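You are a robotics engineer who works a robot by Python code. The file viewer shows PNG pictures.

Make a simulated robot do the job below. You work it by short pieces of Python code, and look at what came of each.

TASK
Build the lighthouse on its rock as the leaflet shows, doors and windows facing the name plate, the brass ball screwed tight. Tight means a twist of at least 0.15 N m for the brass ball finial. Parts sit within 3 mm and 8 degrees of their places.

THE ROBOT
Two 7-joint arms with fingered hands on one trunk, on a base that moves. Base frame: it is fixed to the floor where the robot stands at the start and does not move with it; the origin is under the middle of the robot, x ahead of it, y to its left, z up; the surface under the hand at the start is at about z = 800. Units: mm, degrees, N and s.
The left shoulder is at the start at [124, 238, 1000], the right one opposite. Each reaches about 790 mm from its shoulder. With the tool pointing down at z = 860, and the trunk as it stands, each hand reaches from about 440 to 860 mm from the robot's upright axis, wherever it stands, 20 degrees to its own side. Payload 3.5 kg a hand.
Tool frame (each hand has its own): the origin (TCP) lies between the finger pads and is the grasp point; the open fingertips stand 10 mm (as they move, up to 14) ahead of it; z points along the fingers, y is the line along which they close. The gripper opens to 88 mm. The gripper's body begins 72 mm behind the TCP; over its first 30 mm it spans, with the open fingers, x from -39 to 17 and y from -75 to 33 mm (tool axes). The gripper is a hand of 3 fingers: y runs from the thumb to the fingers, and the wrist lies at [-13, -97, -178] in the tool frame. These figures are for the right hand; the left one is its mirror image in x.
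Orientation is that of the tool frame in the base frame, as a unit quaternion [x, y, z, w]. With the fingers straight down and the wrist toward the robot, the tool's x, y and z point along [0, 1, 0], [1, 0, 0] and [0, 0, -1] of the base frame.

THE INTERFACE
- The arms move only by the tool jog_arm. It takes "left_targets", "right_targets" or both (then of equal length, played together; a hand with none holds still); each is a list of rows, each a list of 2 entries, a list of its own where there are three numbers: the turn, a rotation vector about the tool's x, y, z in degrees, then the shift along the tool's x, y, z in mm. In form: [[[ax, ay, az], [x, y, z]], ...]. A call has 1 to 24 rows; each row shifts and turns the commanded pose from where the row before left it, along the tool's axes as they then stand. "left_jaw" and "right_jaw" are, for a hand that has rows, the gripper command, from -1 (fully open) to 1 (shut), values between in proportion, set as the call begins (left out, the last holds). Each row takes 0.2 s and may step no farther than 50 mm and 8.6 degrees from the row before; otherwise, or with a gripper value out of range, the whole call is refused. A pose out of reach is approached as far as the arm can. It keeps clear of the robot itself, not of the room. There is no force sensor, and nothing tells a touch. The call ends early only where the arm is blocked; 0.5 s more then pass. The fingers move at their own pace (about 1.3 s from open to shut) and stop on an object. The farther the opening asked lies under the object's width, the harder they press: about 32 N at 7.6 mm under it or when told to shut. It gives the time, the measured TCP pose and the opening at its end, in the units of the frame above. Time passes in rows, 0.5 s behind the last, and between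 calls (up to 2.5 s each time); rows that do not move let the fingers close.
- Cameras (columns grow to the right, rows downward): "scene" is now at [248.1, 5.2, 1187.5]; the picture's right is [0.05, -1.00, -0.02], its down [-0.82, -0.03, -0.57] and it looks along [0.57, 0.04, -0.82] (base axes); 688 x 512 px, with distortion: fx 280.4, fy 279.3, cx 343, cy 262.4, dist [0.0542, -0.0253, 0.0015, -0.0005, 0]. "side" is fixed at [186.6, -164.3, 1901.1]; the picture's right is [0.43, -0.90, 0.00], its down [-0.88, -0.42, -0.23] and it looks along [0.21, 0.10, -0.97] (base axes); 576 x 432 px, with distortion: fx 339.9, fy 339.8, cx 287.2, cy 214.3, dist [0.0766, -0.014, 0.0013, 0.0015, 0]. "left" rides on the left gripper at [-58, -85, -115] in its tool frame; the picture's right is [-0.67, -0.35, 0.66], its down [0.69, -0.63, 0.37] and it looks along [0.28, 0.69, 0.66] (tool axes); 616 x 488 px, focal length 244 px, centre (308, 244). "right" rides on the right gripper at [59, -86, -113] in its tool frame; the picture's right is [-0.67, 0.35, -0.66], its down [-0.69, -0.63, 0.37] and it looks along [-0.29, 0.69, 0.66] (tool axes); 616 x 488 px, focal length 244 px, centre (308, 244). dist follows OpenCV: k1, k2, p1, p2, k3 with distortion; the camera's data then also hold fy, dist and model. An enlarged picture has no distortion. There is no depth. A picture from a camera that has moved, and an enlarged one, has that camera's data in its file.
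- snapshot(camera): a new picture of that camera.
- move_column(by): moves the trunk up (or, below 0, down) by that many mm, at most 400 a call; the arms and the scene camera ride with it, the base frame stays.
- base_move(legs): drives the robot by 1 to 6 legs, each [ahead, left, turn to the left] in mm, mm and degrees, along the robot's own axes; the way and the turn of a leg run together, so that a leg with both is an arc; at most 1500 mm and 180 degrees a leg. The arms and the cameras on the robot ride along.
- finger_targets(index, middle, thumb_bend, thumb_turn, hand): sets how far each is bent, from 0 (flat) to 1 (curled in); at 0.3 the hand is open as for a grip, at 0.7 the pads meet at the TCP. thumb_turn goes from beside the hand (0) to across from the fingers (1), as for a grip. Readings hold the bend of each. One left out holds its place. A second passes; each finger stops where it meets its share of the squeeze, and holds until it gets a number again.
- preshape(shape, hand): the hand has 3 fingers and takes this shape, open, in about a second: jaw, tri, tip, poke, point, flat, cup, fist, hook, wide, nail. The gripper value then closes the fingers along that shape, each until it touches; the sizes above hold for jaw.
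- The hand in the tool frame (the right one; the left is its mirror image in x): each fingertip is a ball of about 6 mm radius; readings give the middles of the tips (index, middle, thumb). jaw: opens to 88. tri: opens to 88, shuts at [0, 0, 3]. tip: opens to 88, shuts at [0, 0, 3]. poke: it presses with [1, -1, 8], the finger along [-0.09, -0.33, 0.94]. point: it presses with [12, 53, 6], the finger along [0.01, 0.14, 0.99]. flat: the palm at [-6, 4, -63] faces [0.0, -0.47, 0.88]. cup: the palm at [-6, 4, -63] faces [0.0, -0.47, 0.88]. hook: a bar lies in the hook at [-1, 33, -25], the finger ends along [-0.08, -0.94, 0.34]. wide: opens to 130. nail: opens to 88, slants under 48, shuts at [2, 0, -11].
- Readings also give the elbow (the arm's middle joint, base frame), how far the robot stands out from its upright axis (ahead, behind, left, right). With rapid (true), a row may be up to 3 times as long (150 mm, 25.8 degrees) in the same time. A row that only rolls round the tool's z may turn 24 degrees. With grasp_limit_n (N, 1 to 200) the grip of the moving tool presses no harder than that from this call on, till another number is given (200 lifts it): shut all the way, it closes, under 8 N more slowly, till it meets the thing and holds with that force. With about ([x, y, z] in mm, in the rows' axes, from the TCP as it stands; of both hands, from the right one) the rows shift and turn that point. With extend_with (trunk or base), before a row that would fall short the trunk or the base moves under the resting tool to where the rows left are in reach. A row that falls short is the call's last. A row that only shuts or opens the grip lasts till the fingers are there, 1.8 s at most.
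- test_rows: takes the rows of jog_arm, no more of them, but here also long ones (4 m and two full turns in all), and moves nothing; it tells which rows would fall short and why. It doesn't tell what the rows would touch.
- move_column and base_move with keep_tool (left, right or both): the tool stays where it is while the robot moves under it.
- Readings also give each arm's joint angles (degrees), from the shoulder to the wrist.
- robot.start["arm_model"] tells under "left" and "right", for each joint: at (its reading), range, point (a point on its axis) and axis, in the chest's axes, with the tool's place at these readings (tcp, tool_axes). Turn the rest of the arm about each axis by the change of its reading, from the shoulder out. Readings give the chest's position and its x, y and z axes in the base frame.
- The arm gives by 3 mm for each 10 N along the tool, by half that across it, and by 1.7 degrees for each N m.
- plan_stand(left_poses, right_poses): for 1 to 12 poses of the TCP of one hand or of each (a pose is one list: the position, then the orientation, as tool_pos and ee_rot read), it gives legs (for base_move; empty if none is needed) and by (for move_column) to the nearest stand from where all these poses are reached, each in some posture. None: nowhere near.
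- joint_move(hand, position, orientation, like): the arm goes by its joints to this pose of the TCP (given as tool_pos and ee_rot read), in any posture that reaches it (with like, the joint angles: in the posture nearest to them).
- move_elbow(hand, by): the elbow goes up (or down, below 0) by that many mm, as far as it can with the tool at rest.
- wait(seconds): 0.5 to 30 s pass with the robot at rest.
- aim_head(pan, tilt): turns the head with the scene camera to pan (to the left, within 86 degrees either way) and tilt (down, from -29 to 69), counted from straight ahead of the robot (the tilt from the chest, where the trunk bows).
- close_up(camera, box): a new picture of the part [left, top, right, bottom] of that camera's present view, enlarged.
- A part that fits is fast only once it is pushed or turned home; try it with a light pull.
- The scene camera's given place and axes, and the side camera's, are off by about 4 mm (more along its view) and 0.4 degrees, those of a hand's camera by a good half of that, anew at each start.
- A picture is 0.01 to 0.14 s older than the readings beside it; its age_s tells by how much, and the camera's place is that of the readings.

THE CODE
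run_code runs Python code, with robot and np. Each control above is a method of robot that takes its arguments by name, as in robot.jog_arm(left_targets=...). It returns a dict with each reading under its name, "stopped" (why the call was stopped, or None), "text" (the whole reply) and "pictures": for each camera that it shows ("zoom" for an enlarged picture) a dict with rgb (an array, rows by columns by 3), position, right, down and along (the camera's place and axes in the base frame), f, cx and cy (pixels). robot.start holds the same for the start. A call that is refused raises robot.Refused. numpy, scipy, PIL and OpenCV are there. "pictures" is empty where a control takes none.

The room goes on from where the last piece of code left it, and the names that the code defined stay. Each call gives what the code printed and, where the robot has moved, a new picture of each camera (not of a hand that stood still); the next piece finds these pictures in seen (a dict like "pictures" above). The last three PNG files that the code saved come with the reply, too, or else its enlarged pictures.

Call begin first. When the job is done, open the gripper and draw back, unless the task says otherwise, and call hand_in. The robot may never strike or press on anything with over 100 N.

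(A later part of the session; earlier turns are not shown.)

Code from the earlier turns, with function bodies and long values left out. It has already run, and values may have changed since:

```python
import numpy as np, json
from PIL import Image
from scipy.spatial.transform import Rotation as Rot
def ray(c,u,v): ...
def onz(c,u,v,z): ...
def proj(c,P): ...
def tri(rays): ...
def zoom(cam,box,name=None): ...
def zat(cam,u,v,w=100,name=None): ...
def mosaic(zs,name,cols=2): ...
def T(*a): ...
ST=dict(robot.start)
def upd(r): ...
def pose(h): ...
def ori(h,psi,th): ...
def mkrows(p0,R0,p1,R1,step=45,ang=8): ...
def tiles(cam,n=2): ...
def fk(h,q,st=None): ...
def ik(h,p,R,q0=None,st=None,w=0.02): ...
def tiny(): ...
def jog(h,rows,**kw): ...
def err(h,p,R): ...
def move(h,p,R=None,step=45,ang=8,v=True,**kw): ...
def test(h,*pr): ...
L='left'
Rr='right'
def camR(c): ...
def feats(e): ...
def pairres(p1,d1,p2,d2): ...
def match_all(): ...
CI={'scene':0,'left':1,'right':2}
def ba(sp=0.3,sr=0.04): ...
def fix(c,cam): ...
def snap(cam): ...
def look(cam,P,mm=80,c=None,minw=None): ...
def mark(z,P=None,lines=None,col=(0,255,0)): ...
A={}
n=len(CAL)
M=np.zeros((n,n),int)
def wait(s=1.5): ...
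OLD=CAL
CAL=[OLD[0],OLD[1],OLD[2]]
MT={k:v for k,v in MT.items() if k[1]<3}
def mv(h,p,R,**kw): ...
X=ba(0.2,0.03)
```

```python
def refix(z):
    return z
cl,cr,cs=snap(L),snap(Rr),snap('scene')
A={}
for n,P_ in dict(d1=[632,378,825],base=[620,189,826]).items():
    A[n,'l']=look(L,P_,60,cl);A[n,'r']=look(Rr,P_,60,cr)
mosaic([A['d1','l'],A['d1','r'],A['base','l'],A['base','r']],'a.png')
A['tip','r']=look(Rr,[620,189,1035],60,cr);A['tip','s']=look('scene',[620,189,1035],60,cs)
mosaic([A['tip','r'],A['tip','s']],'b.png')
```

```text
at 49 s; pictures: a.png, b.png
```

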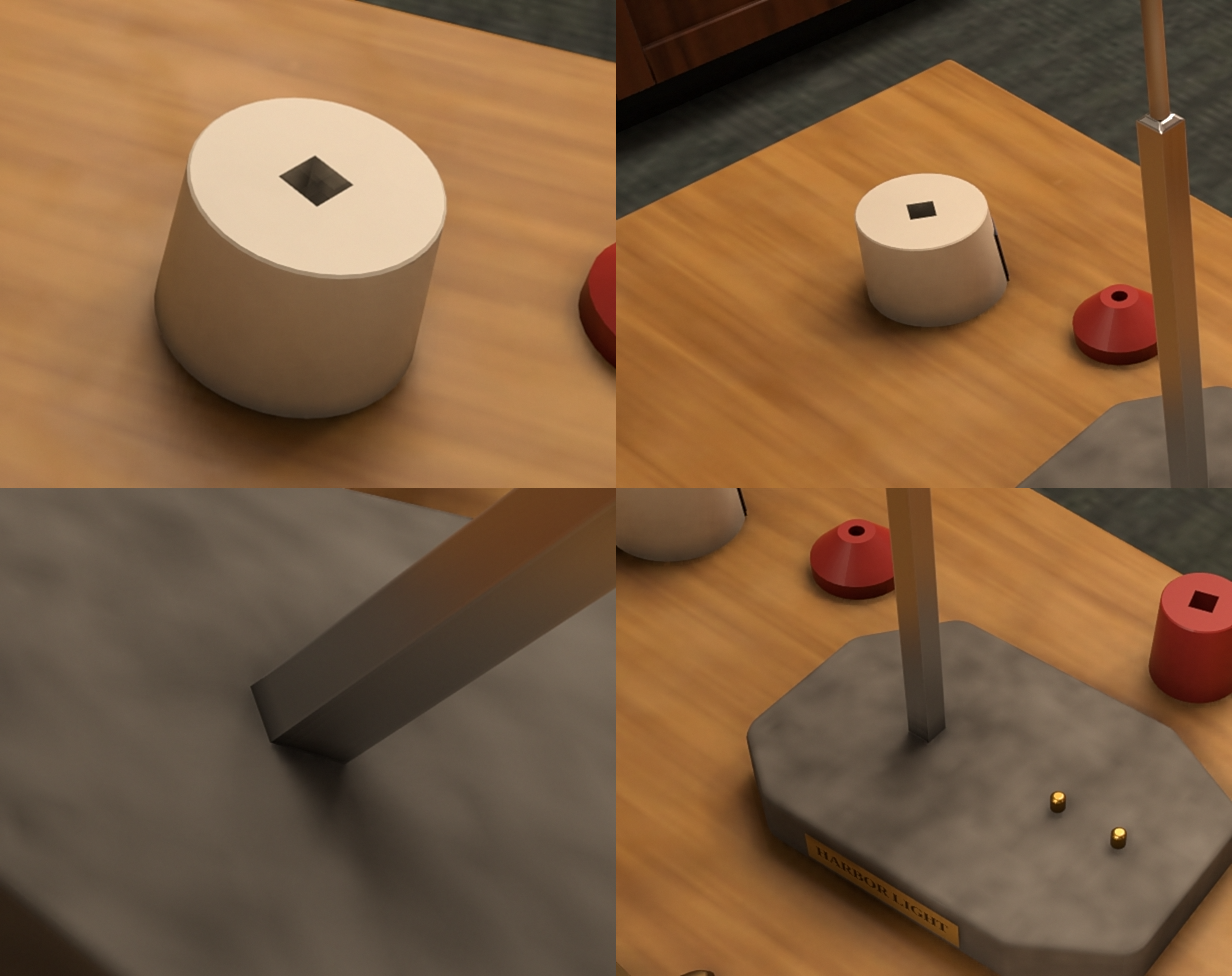

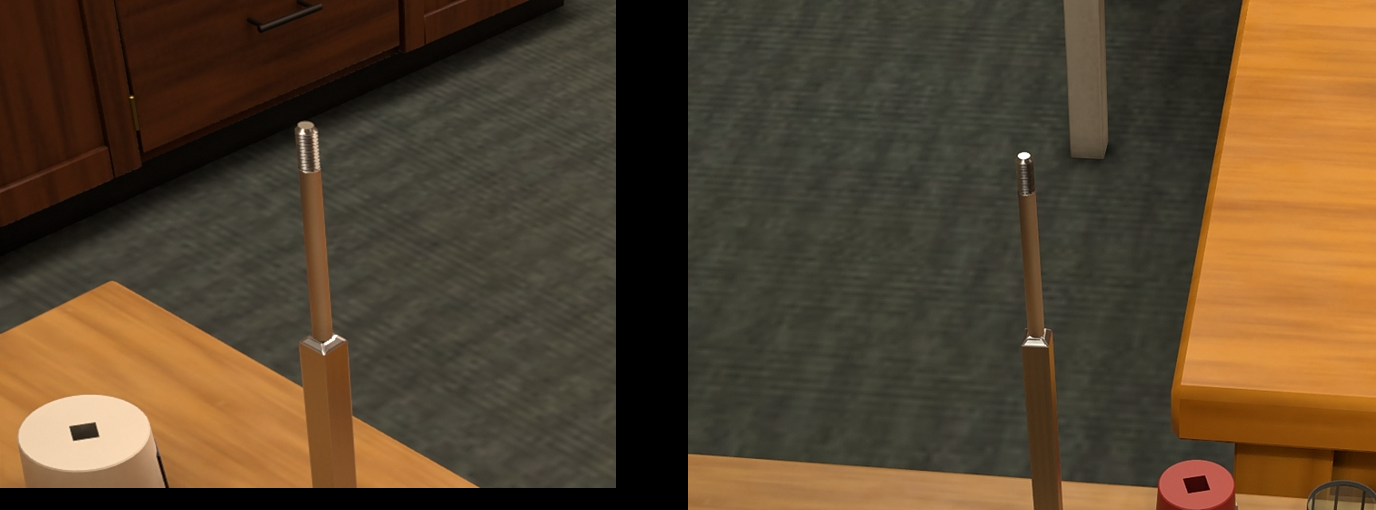

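```python
def sq(c,pts,z):
    Q=np.array([onz(c,u,v,z) for u,v in pts]);m=Q.mean(0);d=Q-m
    a=np.degrees(np.angle(np.sum((d[:,0]+1j*d[:,1])**4)))/4-45
    return m,np.linalg.norm(np.roll(Q,1,0)-Q,axis=1),(a+45)%90-45
print('d1',T((A['d1','l'],316,180.5),(A['d1','r'],921.5-616,210)))
print('FR',T((A['base','l'],347,763-488),(A['base','r'],928-616,742-488)))
print('FL',T((A['base','l'],272,742-488),(A['base','r'],909-616,732-488)))
print('tip',T((A['tip','r'],305.5,125),(A['tip','s'],1024-688,156)))
print('sh',T((A['tip','r'],323,338),(A['tip','s'],1037-688,335)))
print(sq(A['d1','l'],[(279,177),(315,155),(353,184),(317,206)],844))
for u,v in[(251,687),(272,742),(347,763)]:print(onz(A['base','l'],u,v-488,825))
for u,v in[(806,834),(959,927)]:print(onz(A['base','r'],u-616,v-488,818))
for u,v in[(1058,796),(1119,831)]:print(onz(A['base','r'],u-616,v-488,832))
def circ(c,pts,z):
    Q=np.array([onz(c,u,v,z)[:2] for u,v in pts]);s=np.linalg.lstsq(np.c_[2*Q,np.ones(len(Q))],(Q**2).sum(1),rcond=None)[0]
    r=np.sqrt(s[2]+s[0]**2+s[1]**2);return s[:2],r,np.abs(np.linalg.norm(Q-s[:2],axis=1)-r).max()
print(circ(A['d1','l'],[(188,168),(295,97),(446,200),(340,278),(240,248)],844))
for z in(798,800,802):print(z,circ(A['d1','l'],[(155,305),(200,380),(305,418),(380,400),(412,362)],z))
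```

```text
d1 (array([635.05, 380.72, 841.21]), array([0.5, 0.5]))
FR (array([617.61, 184.86, 826.14]), array([0.7, 0.7]))
FL (array([616.25, 194.3 , 825.34]), array([0.5, 0.5]))
tip (array([ 623.04,  191.8 , 1069.09]), array([0.3, 0.3]))
sh (array([ 623.11,  191.63, 1000.63]), array([0.2, 0.2]))
(array([631.49, 380.01, 844.  ]), array([10.32, 10.79, 10.49, 10.57]), np.float64(-23.377728491579756))
[625.49 195.95 825.  ]
[615.93 194.15 825.  ]
[617.76 184.18 825.  ]
[562.62 186.23 818.  ]
[575.47 117.16 818.  ]
[633.1  128.71 832.  ]
[638.09 101.36 832.  ]
(array([631.11, 379.91]), np.float64(25.908477644074484), np.float64(0.113327889377981))
798 (array([636.11, 380.6 ]), np.float64(29.37870166814546), np.float64(0.12725052428434225))
800 (array([634.34, 380.28]), np.float64(29.149875884168964), np.float64(0.1262593912793868))
802 (array([632.57, 379.97]), np.float64(28.92105010019364), np.float64(0.1252682582606255))
at 49 s; pictures: none, as the robot has not moved
```

```python
from scipy.sparse import lil_matrix
def epose(e,c):
    return e['p']+e['R']@c[:3],e['R']@Rot.from_rotvec(c[3:6],degrees=True).as_matrix()
def build_tracks(X):
    PS=[epose(e,X[6*CI[e['cam']]:][:6]+X[18+6*i:][:6]) for i,e in enumerate(CAL)]
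    par={}
    def find(a):
        while par.setdefault(a,a)!=a: par[a]=par[par[a]];a=par[a]
        return a
    for (i,j),(ia,ib,t) in MT.items():
        r=pairres(PS[i][0],CAL[i]['xy'][ia]@PS[i][1].T,PS[j][0],CAL[j]['xy'][ib]@PS[j][1].T)[0]
        for a,b in zip(ia[abs(r)<0.002],ib[abs(r)<0.002]): par[find((i,a))]=find((j,b))
    G={}
    for k in list(par): G.setdefault(find(k),[]).append(k)
    out=[]
    for g in G.values():
        if len(g)<3 or len({i for i,_ in g})<len(g): continue
        rs=[(PS[i][0],PS[i][1]@CAL[i]['xy'][a]) for i,a in g];Pt,e=tri(rs)
        d=np.array([np.linalg.norm(Pt-p) for p,_ in rs])
        if (np.array(e)/d).max()<0.005 and d.min()>80 and d.max()<9000: out.append((g,Pt))
    return out
TR=build_tracks(X);print(len(TR),sum(len(g) for g,_ in TR),sum(np.linalg.norm(P-[500,100,900])<600 for g,P in TR))
def ba2(sp=0.3,sr=0.04,sf=1e-6,spp=1e-6,it=8):
    n=len(CAL);I=np.array([i for g,_ in TR for i,_ in g]);K=np.array([k for k,(g,_) in enumerate(TR) for _ in g])
    O=np.array([CAL[i]['xy'][a] for g,_ in TR for i,a in g]);Pt=np.array([P for _,P in TR]);ci=np.array([CI[CAL[i]['cam']] for i in I])
    nx=27+6*n;x=np.zeros(nx);x[:18]=X[:18]
    pr=np.r_[[4,4,8],[.4]*3,([2.5,2.5,5]+[.25]*3)*2,[sf,spp,spp]*3,([sp]*3+[sr]*3)*n]
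    def res(x,Pt):
        ps=[epose(e,x[6*CI[e['cam']]:][:6]+x[27+6*i:][:6]) for i,e in enumerate(CAL)]
        p=np.array([a for a,_ in ps])[I];R=np.array([b for _,b in ps])[I]
        d=np.einsum('nji,nj->ni',R,Pt[K]-p);it_=x[18:27].reshape(3,3)[ci]
        return (d[:,:2]/d[:,2:]*(1+it_[:,:1])+it_[:,1:]-O[:,:2]/O[:,2:])
    for t in range(it):
        r=res(x,Pt);s=0.0012;w=1/np.sqrt(1+(r**2).sum(1)/s**2)/0.001
        Jc=np.stack([(res(x+1e-5*np.eye(nx)[k],Pt)-r)/1e-5 for k in range(nx)],2)*w[:,None,None]
        Jp=np.stack([(res(x,Pt+1e-3*np.eye(3)[k])-r)/1e-3 for k in range(3)],2)*w[:,None,None];rw=r*w[:,None]
        m=len(TR);V=np.zeros((m,3,3));W=np.zeros((m,nx,3));gp=np.zeros((m,3))
        np.add.at(V,K,np.einsum('nai,naj->nij',Jp,Jp));np.add.at(W,K,np.einsum('nai,naj->nij',Jc,Jp));np.add.at(gp,K,np.einsum('nai,na->ni',Jp,rw))
        Vi=np.linalg.inv(V+1e-7*np.eye(3));J2=Jc.reshape(-1,nx)
        WV=W@Vi;H=J2.T@J2+np.diag(1/pr**2)-WV.transpose(1,0,2).reshape(nx,-1)@W.transpose(1,0,2).reshape(nx,-1).T
        g=J2.T@rw.ravel()+x/pr**2-np.einsum('mij,mj->i',WV,gp);dx=-np.linalg.solve(H,g)
        Pt=Pt-np.einsum('mij,mj->mi',Vi,gp+np.einsum('mij,i->mj',W,dx));x=x+dx
    sd=np.sqrt(np.diag(np.linalg.inv(H)));r=res(x,Pt);print('med',np.median(np.linalg.norm(r,axis=1))*1e3,'pose rms',x[27:].reshape(-1,6).std(0))
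    for c,k in CI.items(): print(c,x[6*k:][:6],sd[6*k:][:6],x[18+3*k:][:3]*1e3,sd[18+3*k:][:3]*1e3)
    return x,Pt
x1,P1=ba2();x2,P2=ba2(sf=0.01,spp=0.005);x3,P3=ba2(sp=1,sr=0.1)
print(x1[27:].reshape(-1,6))
```

```text
1433 5930 573
med 0.38423262281451653 pose rms [0.47 0.35 0.53 0.03 0.04 0.03]
scene [ 3.14 -1.98 -3.52  0.34 -0.01 -0.61] [0.35 0.39 0.48 0.03 0.04 0.04] [-0.  0.  0.] [0. 0. 0.]
left [-1.42  0.94 -6.59  0.11 -0.04  0.01] [0.25 0.3  0.37 0.03 0.03 0.04] [0. 0. 0.] [0. 0. 0.]
right [ 4.37 -3.56 -0.36  0.2  -0.05 -0.19] [0.27 0.33 0.34 0.03 0.03 0.04] [-0. -0. -0.] [0. 0. 0.]
med 0.37990786647345887 pose rms [0.46 0.35 0.53 0.03 0.04 0.03]
scene [ 3.19 -2.03 -3.01  0.3   0.01 -0.6 ] [0.39 0.43 0.56 0.04 0.04 0.04] [-1.18  0.43  0.54] [0.69 0.51 0.57]
left [-1.37  0.92 -6.47  0.1  -0.03  0.01] [0.26 0.3  0.41 0.03 0.03 0.04] [-0.24  0.31  0.09] [0.46 0.26 0.34]
right [ 4.38 -3.57 -0.25  0.2  -0.05 -0.19] [0.29 0.34 0.37 0.03 0.03 0.04] [-0.38 -0.15 -0.08] [0.43 0.32 0.42]
med 0.37520156252773657 pose rms [0.65 0.39 0.62 0.04 0.04 0.03]
scene [ 2.73 -1.42 -3.    0.32  0.01 -0.54] [0.93 1.04 1.37 0.08 0.08 0.1 ] [-0.  0.  0.] [0. 0. 0.]
left [-1.37  1.41 -6.04  0.11 -0.    0.06] [0.71 0.83 1.02 0.06 0.07 0.08] [-0.  0. -0.] [0. 0. 0.]
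right [ 3.78 -2.88 -0.12  0.18 -0.02 -0.13] [0.75 0.88 1.01 0.07 0.07 0.08] [-0. -0. -0.] [0. 0. 0.]
[[-0.14 -0.05  0.02  0.    0.   -0.  ]
 [-0.06  0.4  -0.31  0.    0.06 -0.  ]
 [ 0.11 -0.42  0.95  0.05  0.02  0.02]
 [-0.02  0.1   0.44  0.01 -0.06  0.01]
 [ 0.69 -0.2  -0.02 -0.04 -0.03  0.  ]
 [ 0.11  0.04 -0.04  0.   -0.   -0.  ]
 [ 0.31  0.13 -1.05  0.03  0.05  0.01]
 [ 0.41  0.34 -0.51 -0.06 -0.05 -0.01]
 [-0.18 -0.26  0.8   0.04  0.   -0.06]
 [-1.27  0.36 -0.16 -0.01  0.    0.03]
 [ 0.05  0.    0.02  0.   -0.   -0.  ]
 [-0.26  0.33 -0.82  0.01  0.05 -0.  ]
 [-0.65 -0.03  0.13 -0.01  0.04 -0.01]
 [ 0.75 -1.03  0.31  0.   -0.04  0.04]
 [-0.02 -0.    0.61 -0.06 -0.05  0.03]
 [ 0.25  0.25 -0.38  0.05  0.01 -0.07]]
at 49 s; pictures: none, as the robot has not moved
```

```python
CORR={c:((x1+x3)/2)[6*k:][:6].copy() for c,k in CI.items()}
MAST=np.array([621.5,190.3]);YAW=10.3
D1=np.array([633.5,380.2])
test(L,([633.5,380.2,900],ori(L,-50,90)),([633.5,380.2,824],ori(L,-50,90)),([633.5,380.2,840],ori(L,-50,90)),([610,370,840],ori(L,-120,90)),([610,370,840],ori(L,-195,90)),([610,370,824],ori(L,-195,90)))
r=mv(L,[560,380,930],ori(L,-50,70))
r=mv(L,[633.5,380.2,885],ori(L,-50,90));print(r['text'])
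z=look(L,[633.5,380.2,830],110);Image.fromarray(z['rgb']).save('a.png')
```

```text
left hand would fall short: row 5, 6 (row 5: the arm is stretched; short by 1.0 mm and 36.0 degrees; the last pose is in reach with the trunk moved by -200.0 mm; with extend_with the robot looks for a place from which the rows are in reach)
left fingertips at the last pose, as now bent (base frame): [[592.0, 324.0, 823.0], [606.0, 320.0, 822.0], [623.0, 419.0, 824.0]]
left e0 [ 1.5 -0.6  2.2] err [ 1.5 -0.4  2. ] [-0.3 -0.5 -0.2] q [ 42.  76. -40. 104.  64. -71. 111.] elb [ 180.  510. 1119.]
left e0 [-2.6  0.3 -2.2] err [-2.7  0.3 -2. ] [ 0.   0.4 -0.2] q [ 59.  54. -52.  73.  64. -87.  98.] elb [ 281.  430. 1094.]
time: 53.3
left_tool_pos: [630.9, 380.5, 882.8]
left_ee_rot: [0.423, 0.906, -0.002, -0.006]
left_gripper_width: 87.5
left_shape: jaw
left_bend: [0.3, 0.3, 0.3, 0.97]
left_fingertips: [[-4.6, 48.6, 2.5], [8.9, 50.6, 2.9], [0.3, -50.0, 1.3]]
left_joint angles: [59.2, 54.4, -51.5, 72.6, 64.2, -86.8, 98.1]
left_elbow: [281.0, 429.6, 1093.5]
right_tool_pos: [465.6, -76.6, 1142.9]
right_ee_rot: [0.559, 0.773, 0.167, -0.248]
right_gripper_width: 87.9
right_shape: jaw
right_bend: [0.3, 0.3, 0.3, 0.97]
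right_fingertips: [[4.6, 48.7, 1.2], [-9.7, 49.8, 3.0], [0.0, -50.5, 0.4]]
right_joint angles: [153.2, 60.4, -147.0, 116.1, -162.8, -15.8, -13.2]
right_elbow: [209.0, -355.5, 1437.7]
left joints allow a turn about the tool's z of: [90.0, -60.0]
trunk travel left (down, up): [-250.0, 205.0]
robot x, y, heading: [0.4, -0.4, 0.0]
stands out: [682.0, 230.0, 498.0, 429.0]
chest position: [7.1, -0.1, 1174.2]
chest axes: [[0.9934, 0.0002, -0.1143], [-0.0002, 1.0, -0.0001], [0.1143, 0.0001, 0.9934]]
head pan, tilt: [15.0, 47.9]
at 55 s; pictures: scene, left, side, a.png
```

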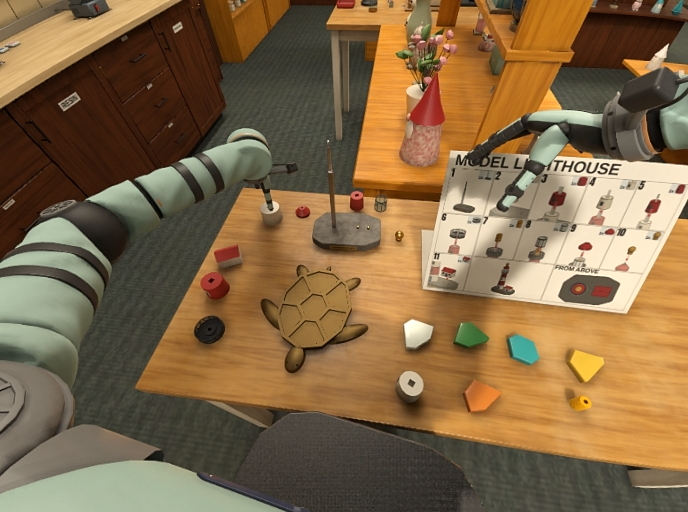

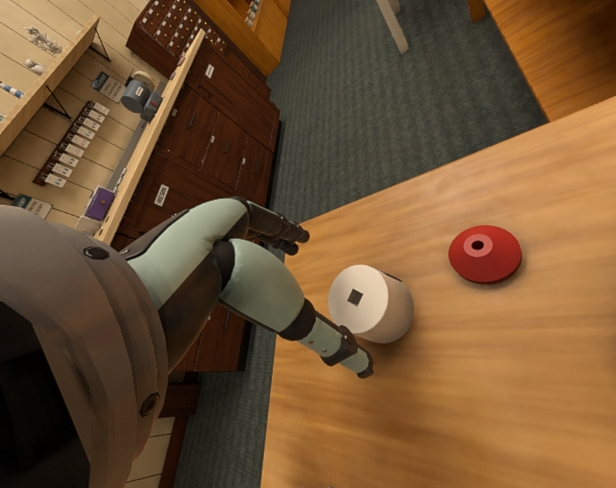

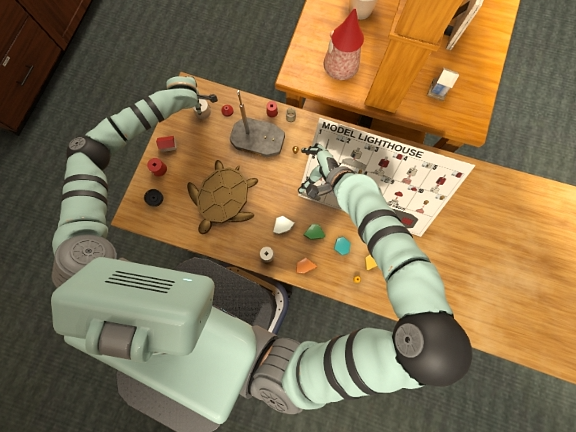

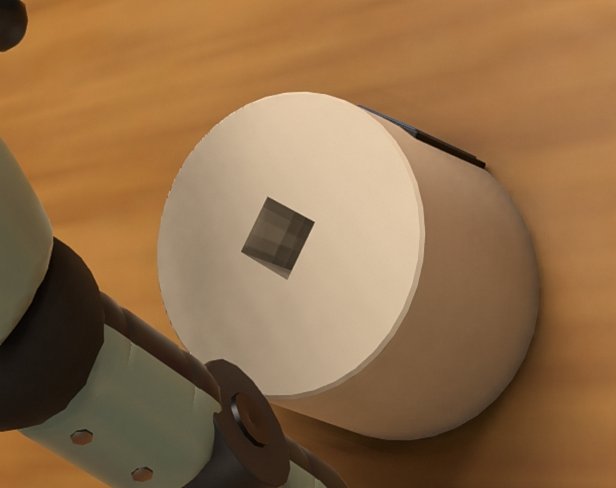

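```python
print(sq(z,[(241,251),(268,196),(315,222),(288,279)],842))
print(circ(z,[(158,250),(200,140),(305,92),(400,150),(425,240),(385,345),(300,397)],841.5))
for zz in(800,802):print(circ(z,[(330,425),(400,440),(480,415),(538,300),(510,195)],zz))
CMD={}
def resync(h,off=(0,0,0)):
    p,R=pose(h);CMD[h]=[p-np.array(off),R]
resync(L,(-0.6,-0.7,-0.4));resync(Rr)
def go(h,p=None,R=None,d=None,step=45,ang=8,w=1.0,gain=0.25,v=True,pad=0,**kw):
    p0,R0=CMD[h];p=np.array(p0 if p is None else p,float)
    if d is not None:p=p+np.array(d,float)
    R=R0 if R is None else R
    r=jog(h,mkrows(p0,R0,p,R,step,ang)+[[[0,0,0],[0,0,0]]]*pad,**kw)
    if w and not r.get('stopped'): wait(w)
    e,a=err(h,p,R)
    if r.get('stopped') or 'short' in r['text'] or np.linalg.norm(e)>8 or np.linalg.norm(a)>4:
        print('!! ',r['text'][:300].replace('\n',' | '));resync(h);bad=True
    else:
        g=gain if np.linalg.norm(p-p0)>20 and w else 0
        CMD[h]=[p+g*e,Rot.from_rotvec(g*a,degrees=True).as_matrix()@R];bad=False
    if v: print(h,'at',ST[h+'_tool_pos'],'err',e.round(1),a.round(1),'q',np.round(ST[h+'_joint angles']),'elb',np.round(ST[h+'_elbow']),'w',ST[h+'_gripper_width'])
    if bad: raise RuntimeError('move fell short')
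    return r
for xy in([580,350],[560,345]):
  test(L,([633.5,380.2,885],ori(L,-35,90)),([633.5,380.2,824],ori(L,-35,90)),([633.5,380.2,840],ori(L,-35,90)),(xy+[840],ori(L,-120,90)),(xy+[840],ori(L,-178,90)),(xy+[824],ori(L,-178,90)))
tiny()
```

```text
(array([632.7 , 379.66, 842.  ]), array([10.79, 10.68, 10.64, 10.52]), np.float64(-24.252229458080823))
(array([632.68, 379.66]), np.float64(26.07644182220294), np.float64(0.1917780221790295))
(array([632.92, 380.88]), np.float64(29.656997050947872), np.float64(0.3842429770256466))
(array([632.6 , 379.86]), np.float64(29.364784129788823), np.float64(0.38045699820976253))
left hand would fall short: row 6 (row 6: the arm is stretched; short by 8.0 mm and 0.0 degrees; the last pose is in reach with the trunk moved by -100.0 mm; with extend_with the robot looks for a place from which the rows are in reach)
left fingertips at the last pose, as now bent (base frame): [[578.0, 302.0, 822.0], [592.0, 301.0, 821.0], [579.0, 401.0, 823.0]]
every row is in reach
left fingertips at the last pose, as now bent (base frame): [[558.0, 297.0, 822.0], [572.0, 296.0, 821.0], [559.0, 396.0, 823.0]]
at 55 s; pictures: scene, side, t.png
```

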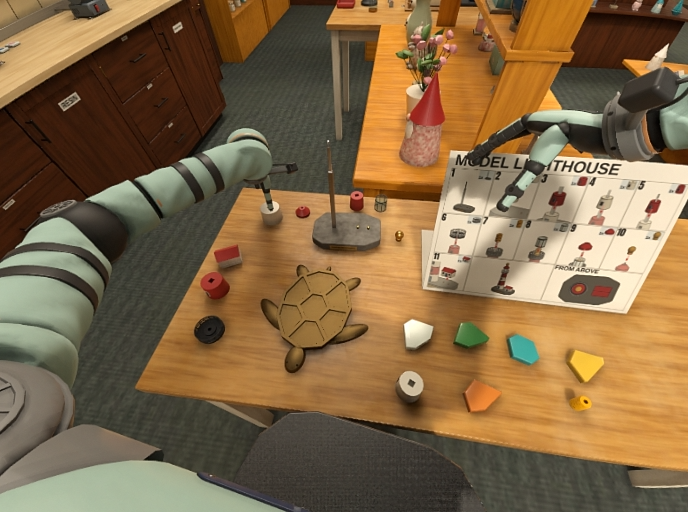

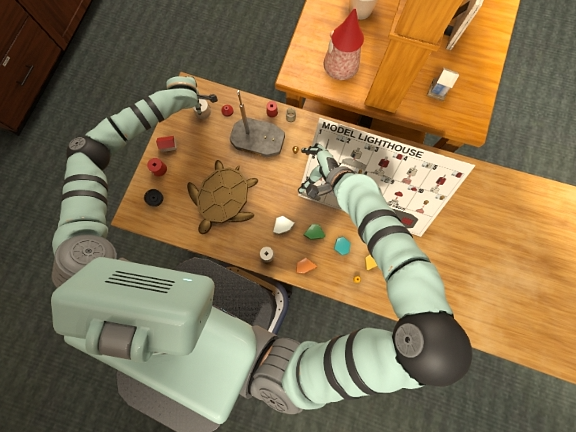

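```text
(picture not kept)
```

```python
def grip(h,j,n=None,w=0.5,rows=1):
    kw={h+'_jaw':j}
    if n: kw['grasp_limit_n']=n
    r=upd(robot.jog_arm(**{h+'_targets':[[[0,0,0],[0,0,0]]]*rows},**kw))
    if w: wait(w)
    print('grip',ST[h+'_gripper_width'],ST[h+'_fingertips'],ST[h+'_tool_pos']);return r
R=ori(L,-35,90);G=np.array([633,380,824])-R@[1.2,0,0]
go(L,G+[0,0,55],R);go(L,G,step=20)
r=grip(L,1,10,w=1.5);print(r['text'][:300])
z=look(L,[633,380,825],120);Image.fromarray(z['rgb']).save('a.png')
```

```text
left at [634.1, 378.6, 879.6] err [ 0.1 -0.7  0.6] [-0.1 -0.2 -0. ] q [ 61.  49. -51.  67.  64. -98. 115.] elb [ 297.  407. 1085.] w 87.5
left at [634.2, 379.9, 823.5] err [ 0.2  0.6 -0.5] [-0.1 -0.2 -0. ] q [ 59.  45. -53.  60.  58. -89. 112.] elb [ 293.  388. 1065.] w 87.5
grip 49.9 [[-5.1, 31.7, 2.4], [9.8, 31.0, 3.5], [0.0, -30.7, 2.9]] [634.9, 380.2, 823.2]
time: 60.8
left_tool_pos: [634.8, 380.2, 823.2]
left_ee_rot: [0.301, 0.954, 0.0, 0.002]
left_gripper_width: 49.9
left_shape: jaw
left_bend: [0.47, 0.47, 0.47, 1.0]
left_fingertips: [[-5.1, 31.7, 2.4], [9.8, 31.0, 3.5], [0.0, -30.7, 2.9]]
left_joint angles: [58.6, 44.9, -53.3, 60.0, 57.7, -88.6, 112.
at 62 s; pictures: scene, left, side, a.png
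```

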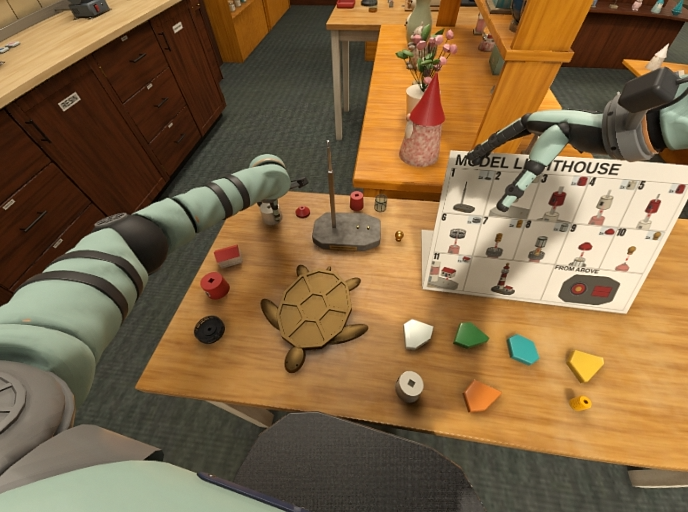

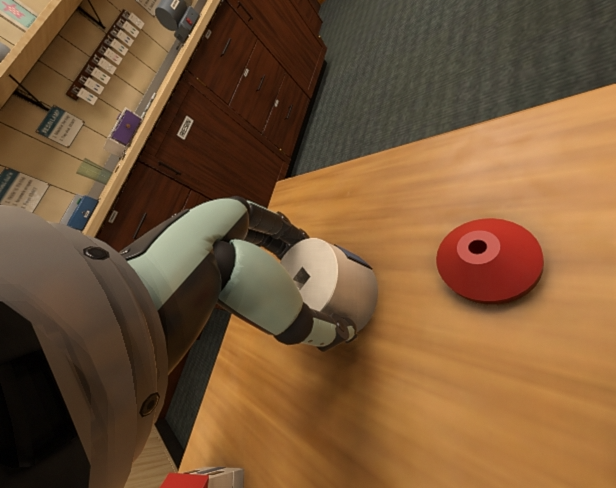

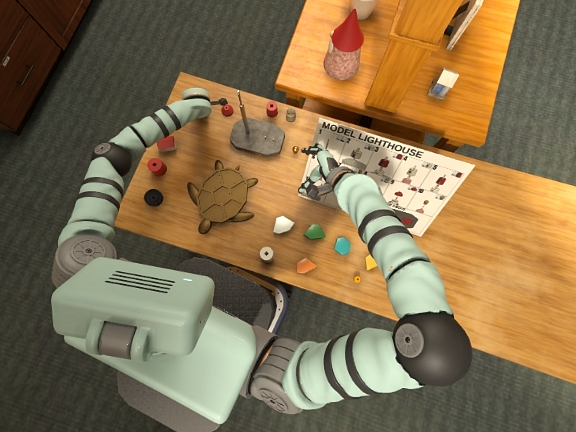

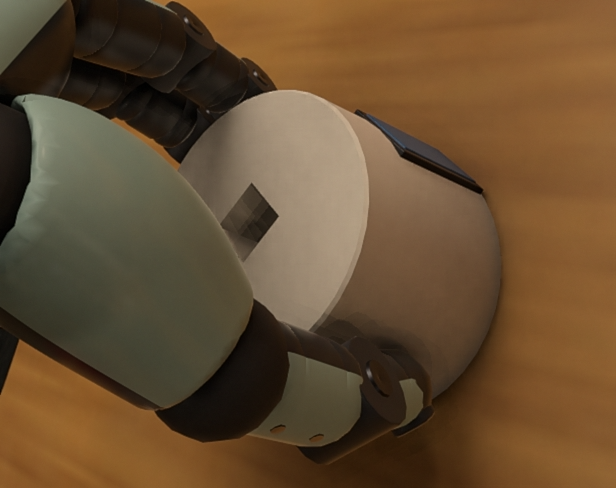

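```python
go(L,d=[0,0,18],step=8)
z0=look(L,pose(L)[0],120)
R=ori(L,-105,90);go(L,np.array([570,350,842])-R@[1.2,0,0],R,w=0,ang=7)
R=ori(L,-178,90);go(L,np.array([560,345,842])-R@[1.2,0,0],R,ang=7)
z1=look(L,pose(L)[0],120);mosaic([z0,z1],'a.png')
```

```text
left at [635.9, 378.3, 841.5] err [ 1.9 -1.2 -0.4] [-0.1 -0.2 -0. ] q [ 59.  46. -52.  62.  60. -92. 113.] elb [ 296.  391. 1071.] w 48.3
left at [570.1, 349.1, 842.7] err [0.4 0.3 0.7] [ 0.2 -0.3 -0.1] q [ 50.  69. -57.  87.  78. -44.  31.] elb [ 222.  487. 1103.] w 48.0
left at [559.2, 343.4, 840.7] err [ 0.4 -1.6 -1.3] [0.2 0.  0.1] q [ 58.  51. -45.  45. 138. -97. -64.] elb [ 283.  420. 1080.] w 48.3
at 71 s; pictures: scene, left, side, a.png
```

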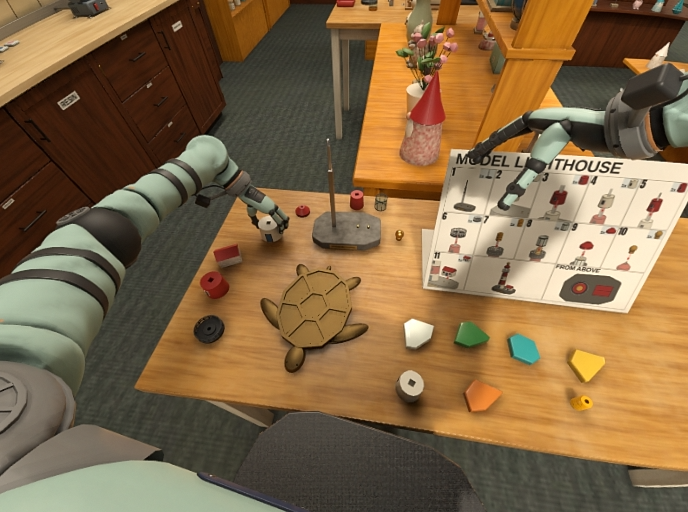

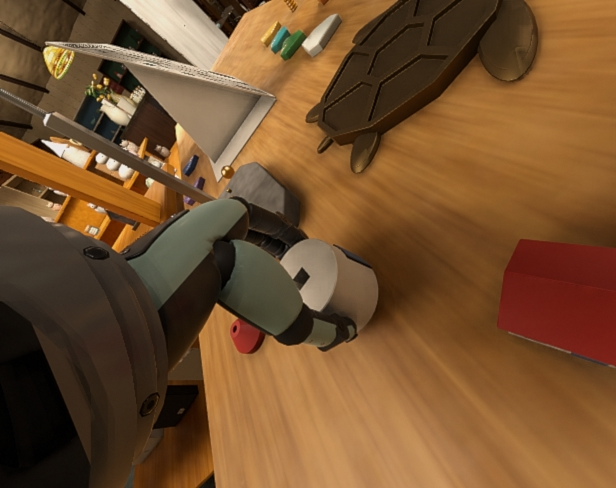

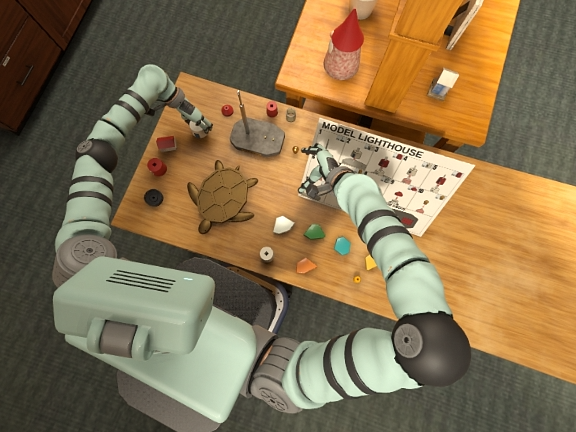

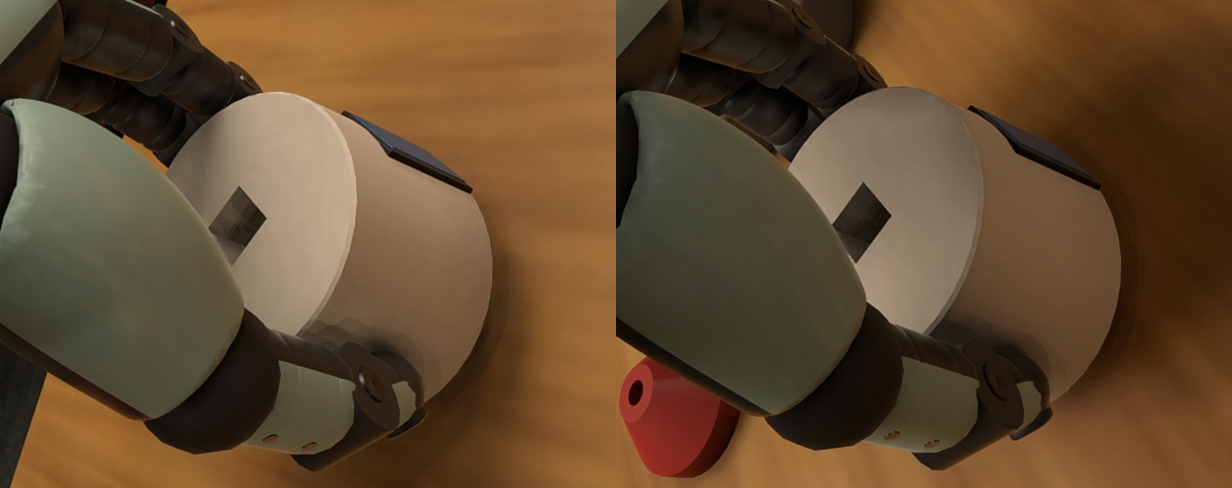

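```python
p=CMD[L][0].copy();p[2]=823.3
go(L,p,step=5,w=0.5)
grip(L,-1,w=0.5)
go(L,d=[0,0,75],step=25,w=0)
go(L,[555,345,905],ori(L,-110,80),w=0)
go(L,[530,355,890],ori(L,-45,40))
z=look(L,[560,345,825],100);zs=look('scene',[560,345,825],100);mosaic([z,zs],'a.png')
```

```text
left at [560.5, 344.0, 824.3] err [ 1.7 -1.   1. ] [0.1 0.  0.2] q [ 58.  48. -45.  41. 137. -96. -67.] elb [ 287.  407. 1070.] w 48.4
grip 82.2 [[-4.9, 50.7, 1.9], [8.8, 50.0, 3.3], [-0.1, -50.3, 1.0]] [559.0, 345.1, 822.3]
left at [558.3, 343.6, 899.6] err [-0.5 -1.4  1.3] [0.2 0.  0.1] q [ 60.  57. -46.  54. 142. -99. -56.] elb [ 276.  437. 1104.] w 82.2
left at [555.7, 344.2, 905.4] err [ 0.7 -0.8  0.4] [-0.2 -0.3  0.2] q [ 52.  76. -55.  88. 106. -47.  14.] elb [ 208.  503. 1143.] w 82.2
left at [530.5, 354.7, 889.2] err [ 0.5 -0.3 -0.8] [ 0.4  0.2 -0.1] q [ 10.  63. -18. 110.  31. -45. 124.] elb [  96.  504. 1027.] w 82.2
at 85 s; pictures: scene, left, side, a.png
```

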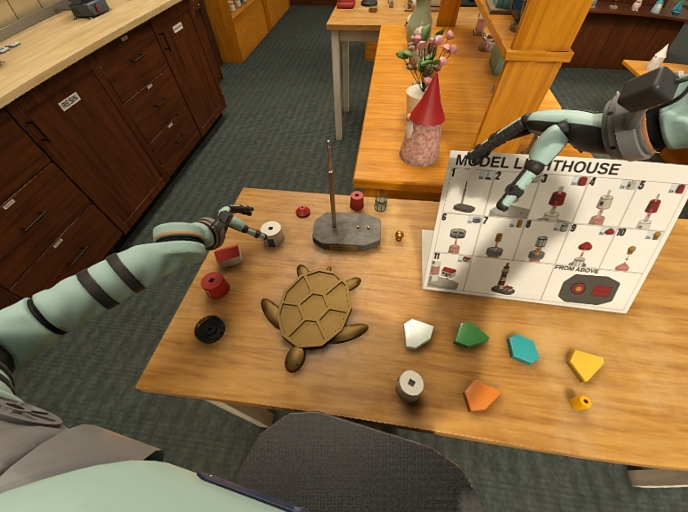

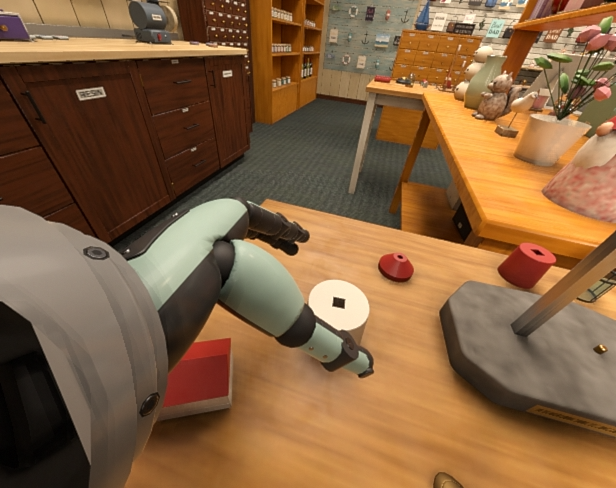

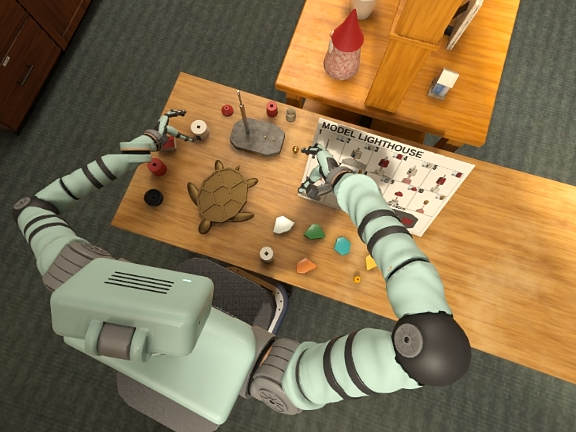

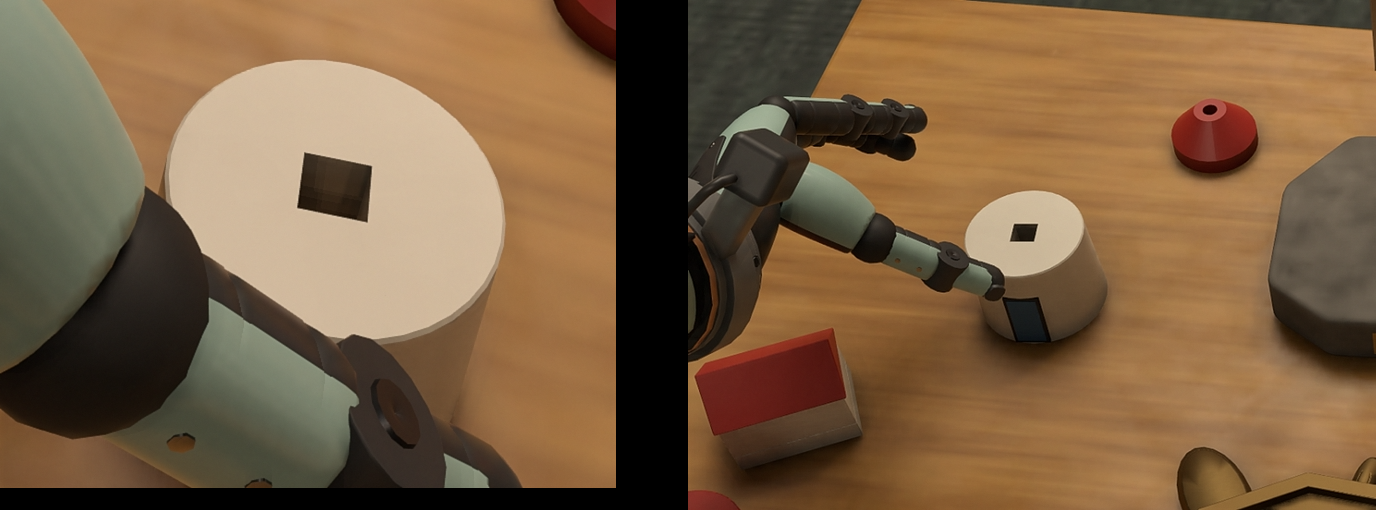

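```python
print(sq(z,[(297,209),(304,152),(372,166),(368,222)],842))
print(T((z,335.5,187),(zs,1023.5-688,232.5)))
zh=look(L,[463,425,820],130);Image.fromarray(zh['rgb']).save('a.png')
for u,v in[(833,330),(696,375),(845,400),(712,435)]:print(onz(zs,u-688,v,835))
for u,v in[(862,436),(744,467)]:print(onz(zs,u-688,v,800))
```

```text
(array([559.92, 343.7 , 842.  ]), array([10.84, 10.98, 10.82, 10.64]), np.float64(14.363155333358137))
(array([557.08, 343.35, 845.23]), array([0.2, 0.2]))
[492.45 405.77 835.  ]
[455.79 450.38 835.  ]
[459.44 382.83 835.  ]
[429.45 427.48 835.  ]
[464.97 389.86 800.  ]
[437.27 431.63 800.  ]
at 85 s; pictures: a.png
```

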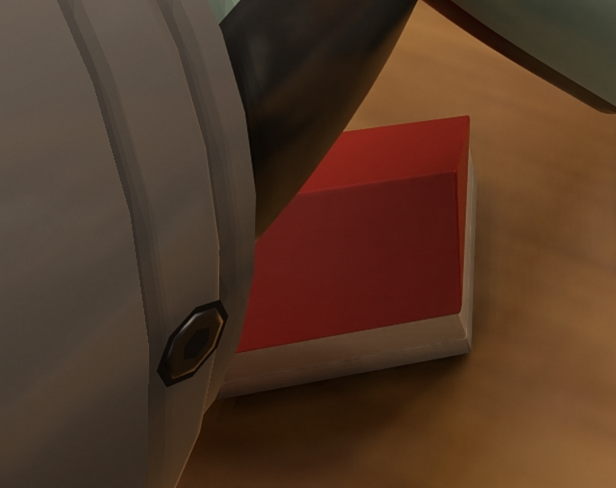

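```python
GP=np.array([1.2,0,3])
R=ori(L,-42,45);G=np.array([559.5,343.7,823.5])-R@GP
go(L,G-R[:,2]*25+[0,0,25],R,step=25,w=0);go(L,G,step=12)
z0=look(L,[559.5,343.7,826],120)
grip(L,1,8,w=1.5)
z1=look(L,[559.5,343.7,826],120);mosaic([z0,z1],'a.png')
```

```text
left at [543.9, 355.8, 868.5] err [-1.5 -0.6 -0.6] [-0.  -0.1  0. ] q [ 14.  59. -21. 106.  31. -52. 124.] elb [ 115.  490. 1012.] w 82.2
left at [559.9, 344.2, 824.5] err [ 1.3 -0.4 -2. ] [-0.  -0.1  0. ] q [ 17.  53. -24.  98.  24. -48. 123.] elb [127. 467. 984.] w 82.2
grip 50.0 [[-4.8, 30.5, 3.8], [8.7, 32.4, 3.3], [-0.4, -30.2, 2.7]] [559.9, 344.2, 824.5]
at 92 s; pictures: scene, left, side, a.png
```

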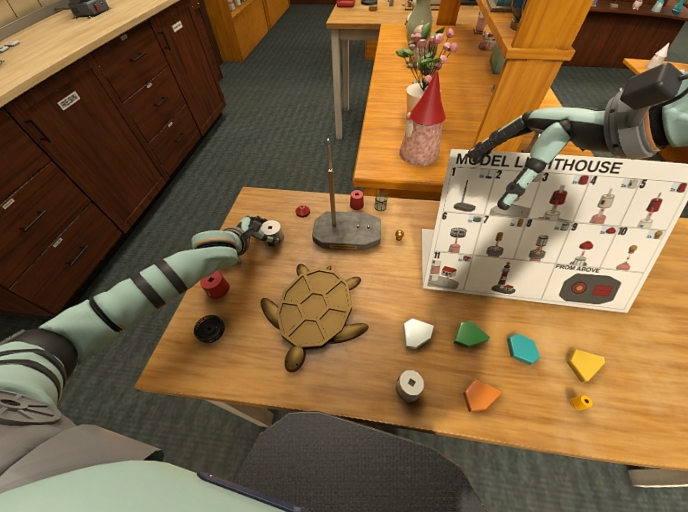

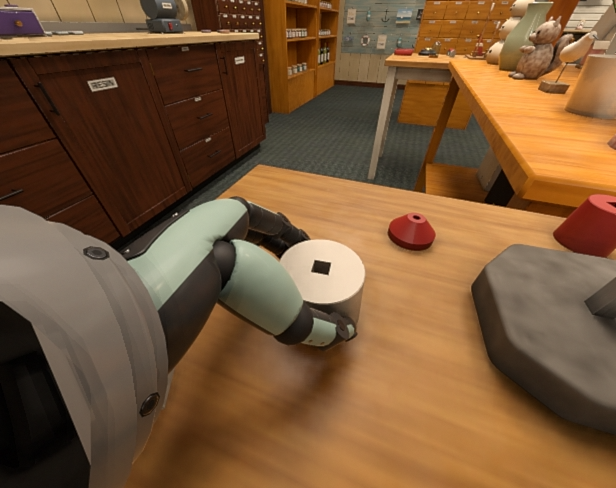

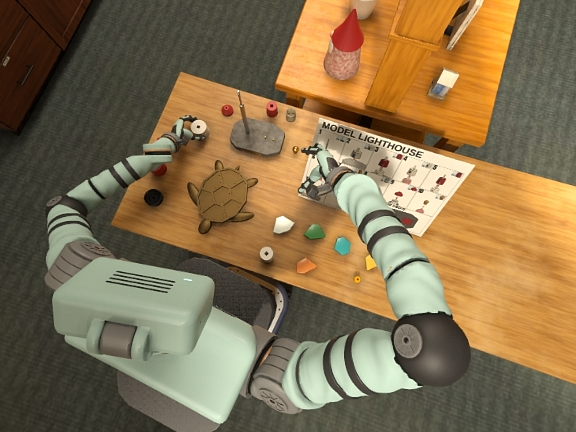

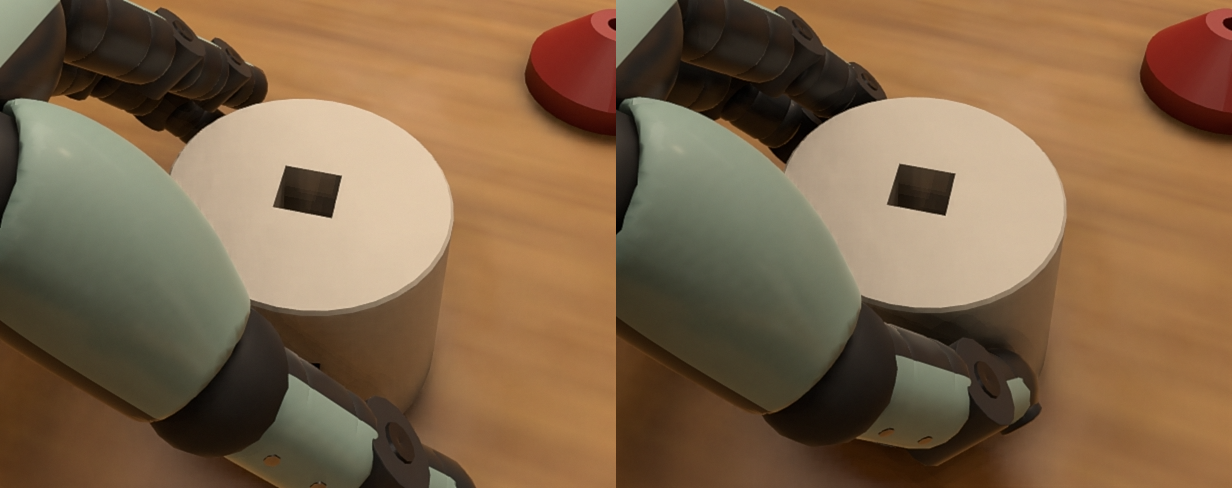

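```python
BOX=[250,200,410,327]
def inhand(h=L,box=None):
    z=fix(zoom(h,box or BOX),h);z['st']=dict(ST);return z
h0=inhand()
go(L,d=[0,0,20],step=7,w=0)
go(L,[560,320,1115],ori(L,-46,45),step=35)
h1=inhand()
r=upd(robot.move_elbow(hand='right',by=-150));print(r['text'][:60],ST['right_joint angles'],ST['right_elbow'],ST['right_tool_pos']);wait(1)
test(Rr,([520,0,1130],ori(Rr,110,40)))
mosaic([h0,h1],'a.png')
```

```text
left at [559.5, 344.3, 844.8] err [ 0.6 -0.2 -1.2] [ 0.1 -0.1  0.2] q [ 17.  54. -23. 101.  27. -51. 123.] elb [130. 475. 994.] w 50.0
left at [560.5, 318.6, 1114.1] err [ 0.5 -1.4 -0.9] [ 0.1 -0.3  0.1] q [ 41.  77. -15. 116.  74. -81. 128.] elb [ 176.  515. 1136.] w 49.3
time: 97.4
left_tool_pos: [560.5, 318.6, 1114.1]
left_ee_rot [153.6, 60.3, -147.2, 115.9, -162.6, -16.3, -12.8] [206.2, -356.7, 1433.6] [464.6, -76.7, 1142.3]
every row is in reach
right fingertips at the last pose, as now bent (base frame): [[565.0, 22.0, 1132.0], [568.0, 14.0, 1121.0], [473.0, -16.0, 1129.0]]
at 98 s; pictures: scene, left, side, a.png
```

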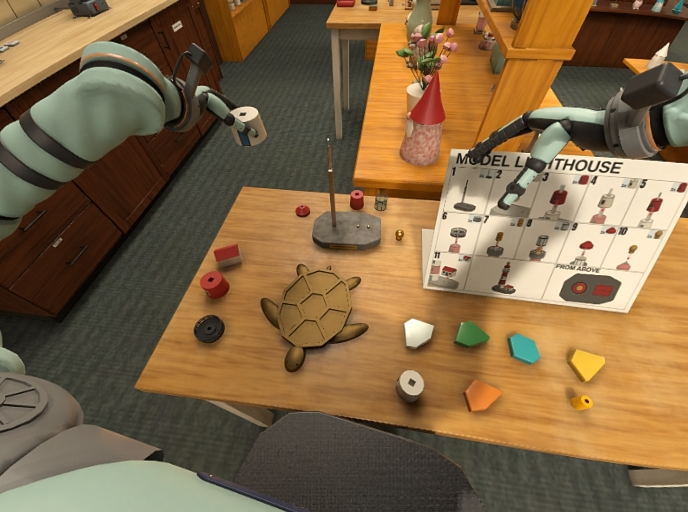

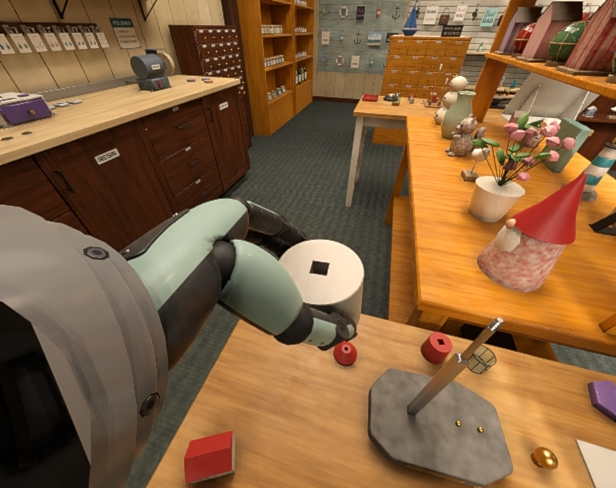

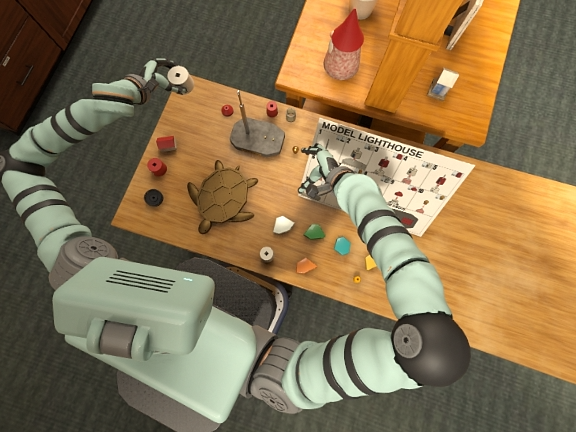

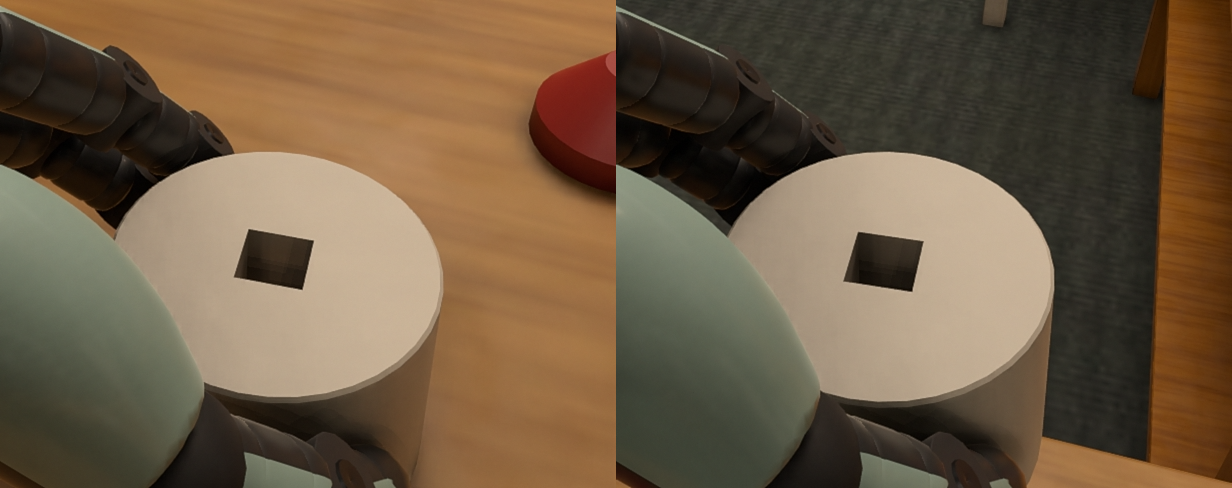

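```python
resync(Rr)
go(Rr,[440,-90,1220],ori(Rr,110,45))
for q0 in([110,60,-70,100,-120,70,-130],[60,70,-20,110,-120,70,-130],[60,70,20,110,120,-70,-30],[60,70,-20,110,60,-70,30]):
  for P_,R_ in(([450,-150,1230],ori(Rr,105,50)),([550,20,1120],ori(Rr,115,35))):
    q,e=ik(Rr,np.array(P_),R_,q0=q0);print(q.round(),round(e,1),fk(Rr,q)[2][3].round())
tiny()
```

```text
right at [439.4, -86.2, 1217.9] err [-0.6  3.8 -2.1] [-0.3 -0.3 -0. ] q [ 162.   70. -148.  116. -161.  -28.   -4.] elb [ 165. -396. 1428.] w 87.9
[  91.   88.  -55.  113.  -80.   62. -147.] 0.0 [ 198. -492. 1272.]
[  77.   45.  -49.   86.  -90.   54. -154.] 0.0 [ 336. -363. 1143.]
[  68.   72.  -20.  112. -103.   86. -148.] 0.0 [ 245. -478. 1189.]
[  69.   36.  -33.   85. -108.   69. -157.] 0.0 [ 335. -338. 1094.]
[ 73.  78. -28. 112. 128. -78.  77.] 0.0 [ 229. -487. 1215.]
[ 69.  36. -33.  85. 109. -69.  61.] 0.0 [ 335. -338. 1094.]
[ 72.  77. -27. 112. 128. -79.  78.] 0.0 [ 231. -486. 1212.]
[ 68.  34. -30.  85. 108. -72.  62.] 0.0 [ 334. -332. 1085.]
at 100 s; pictures: scene, right, side, t.png
```

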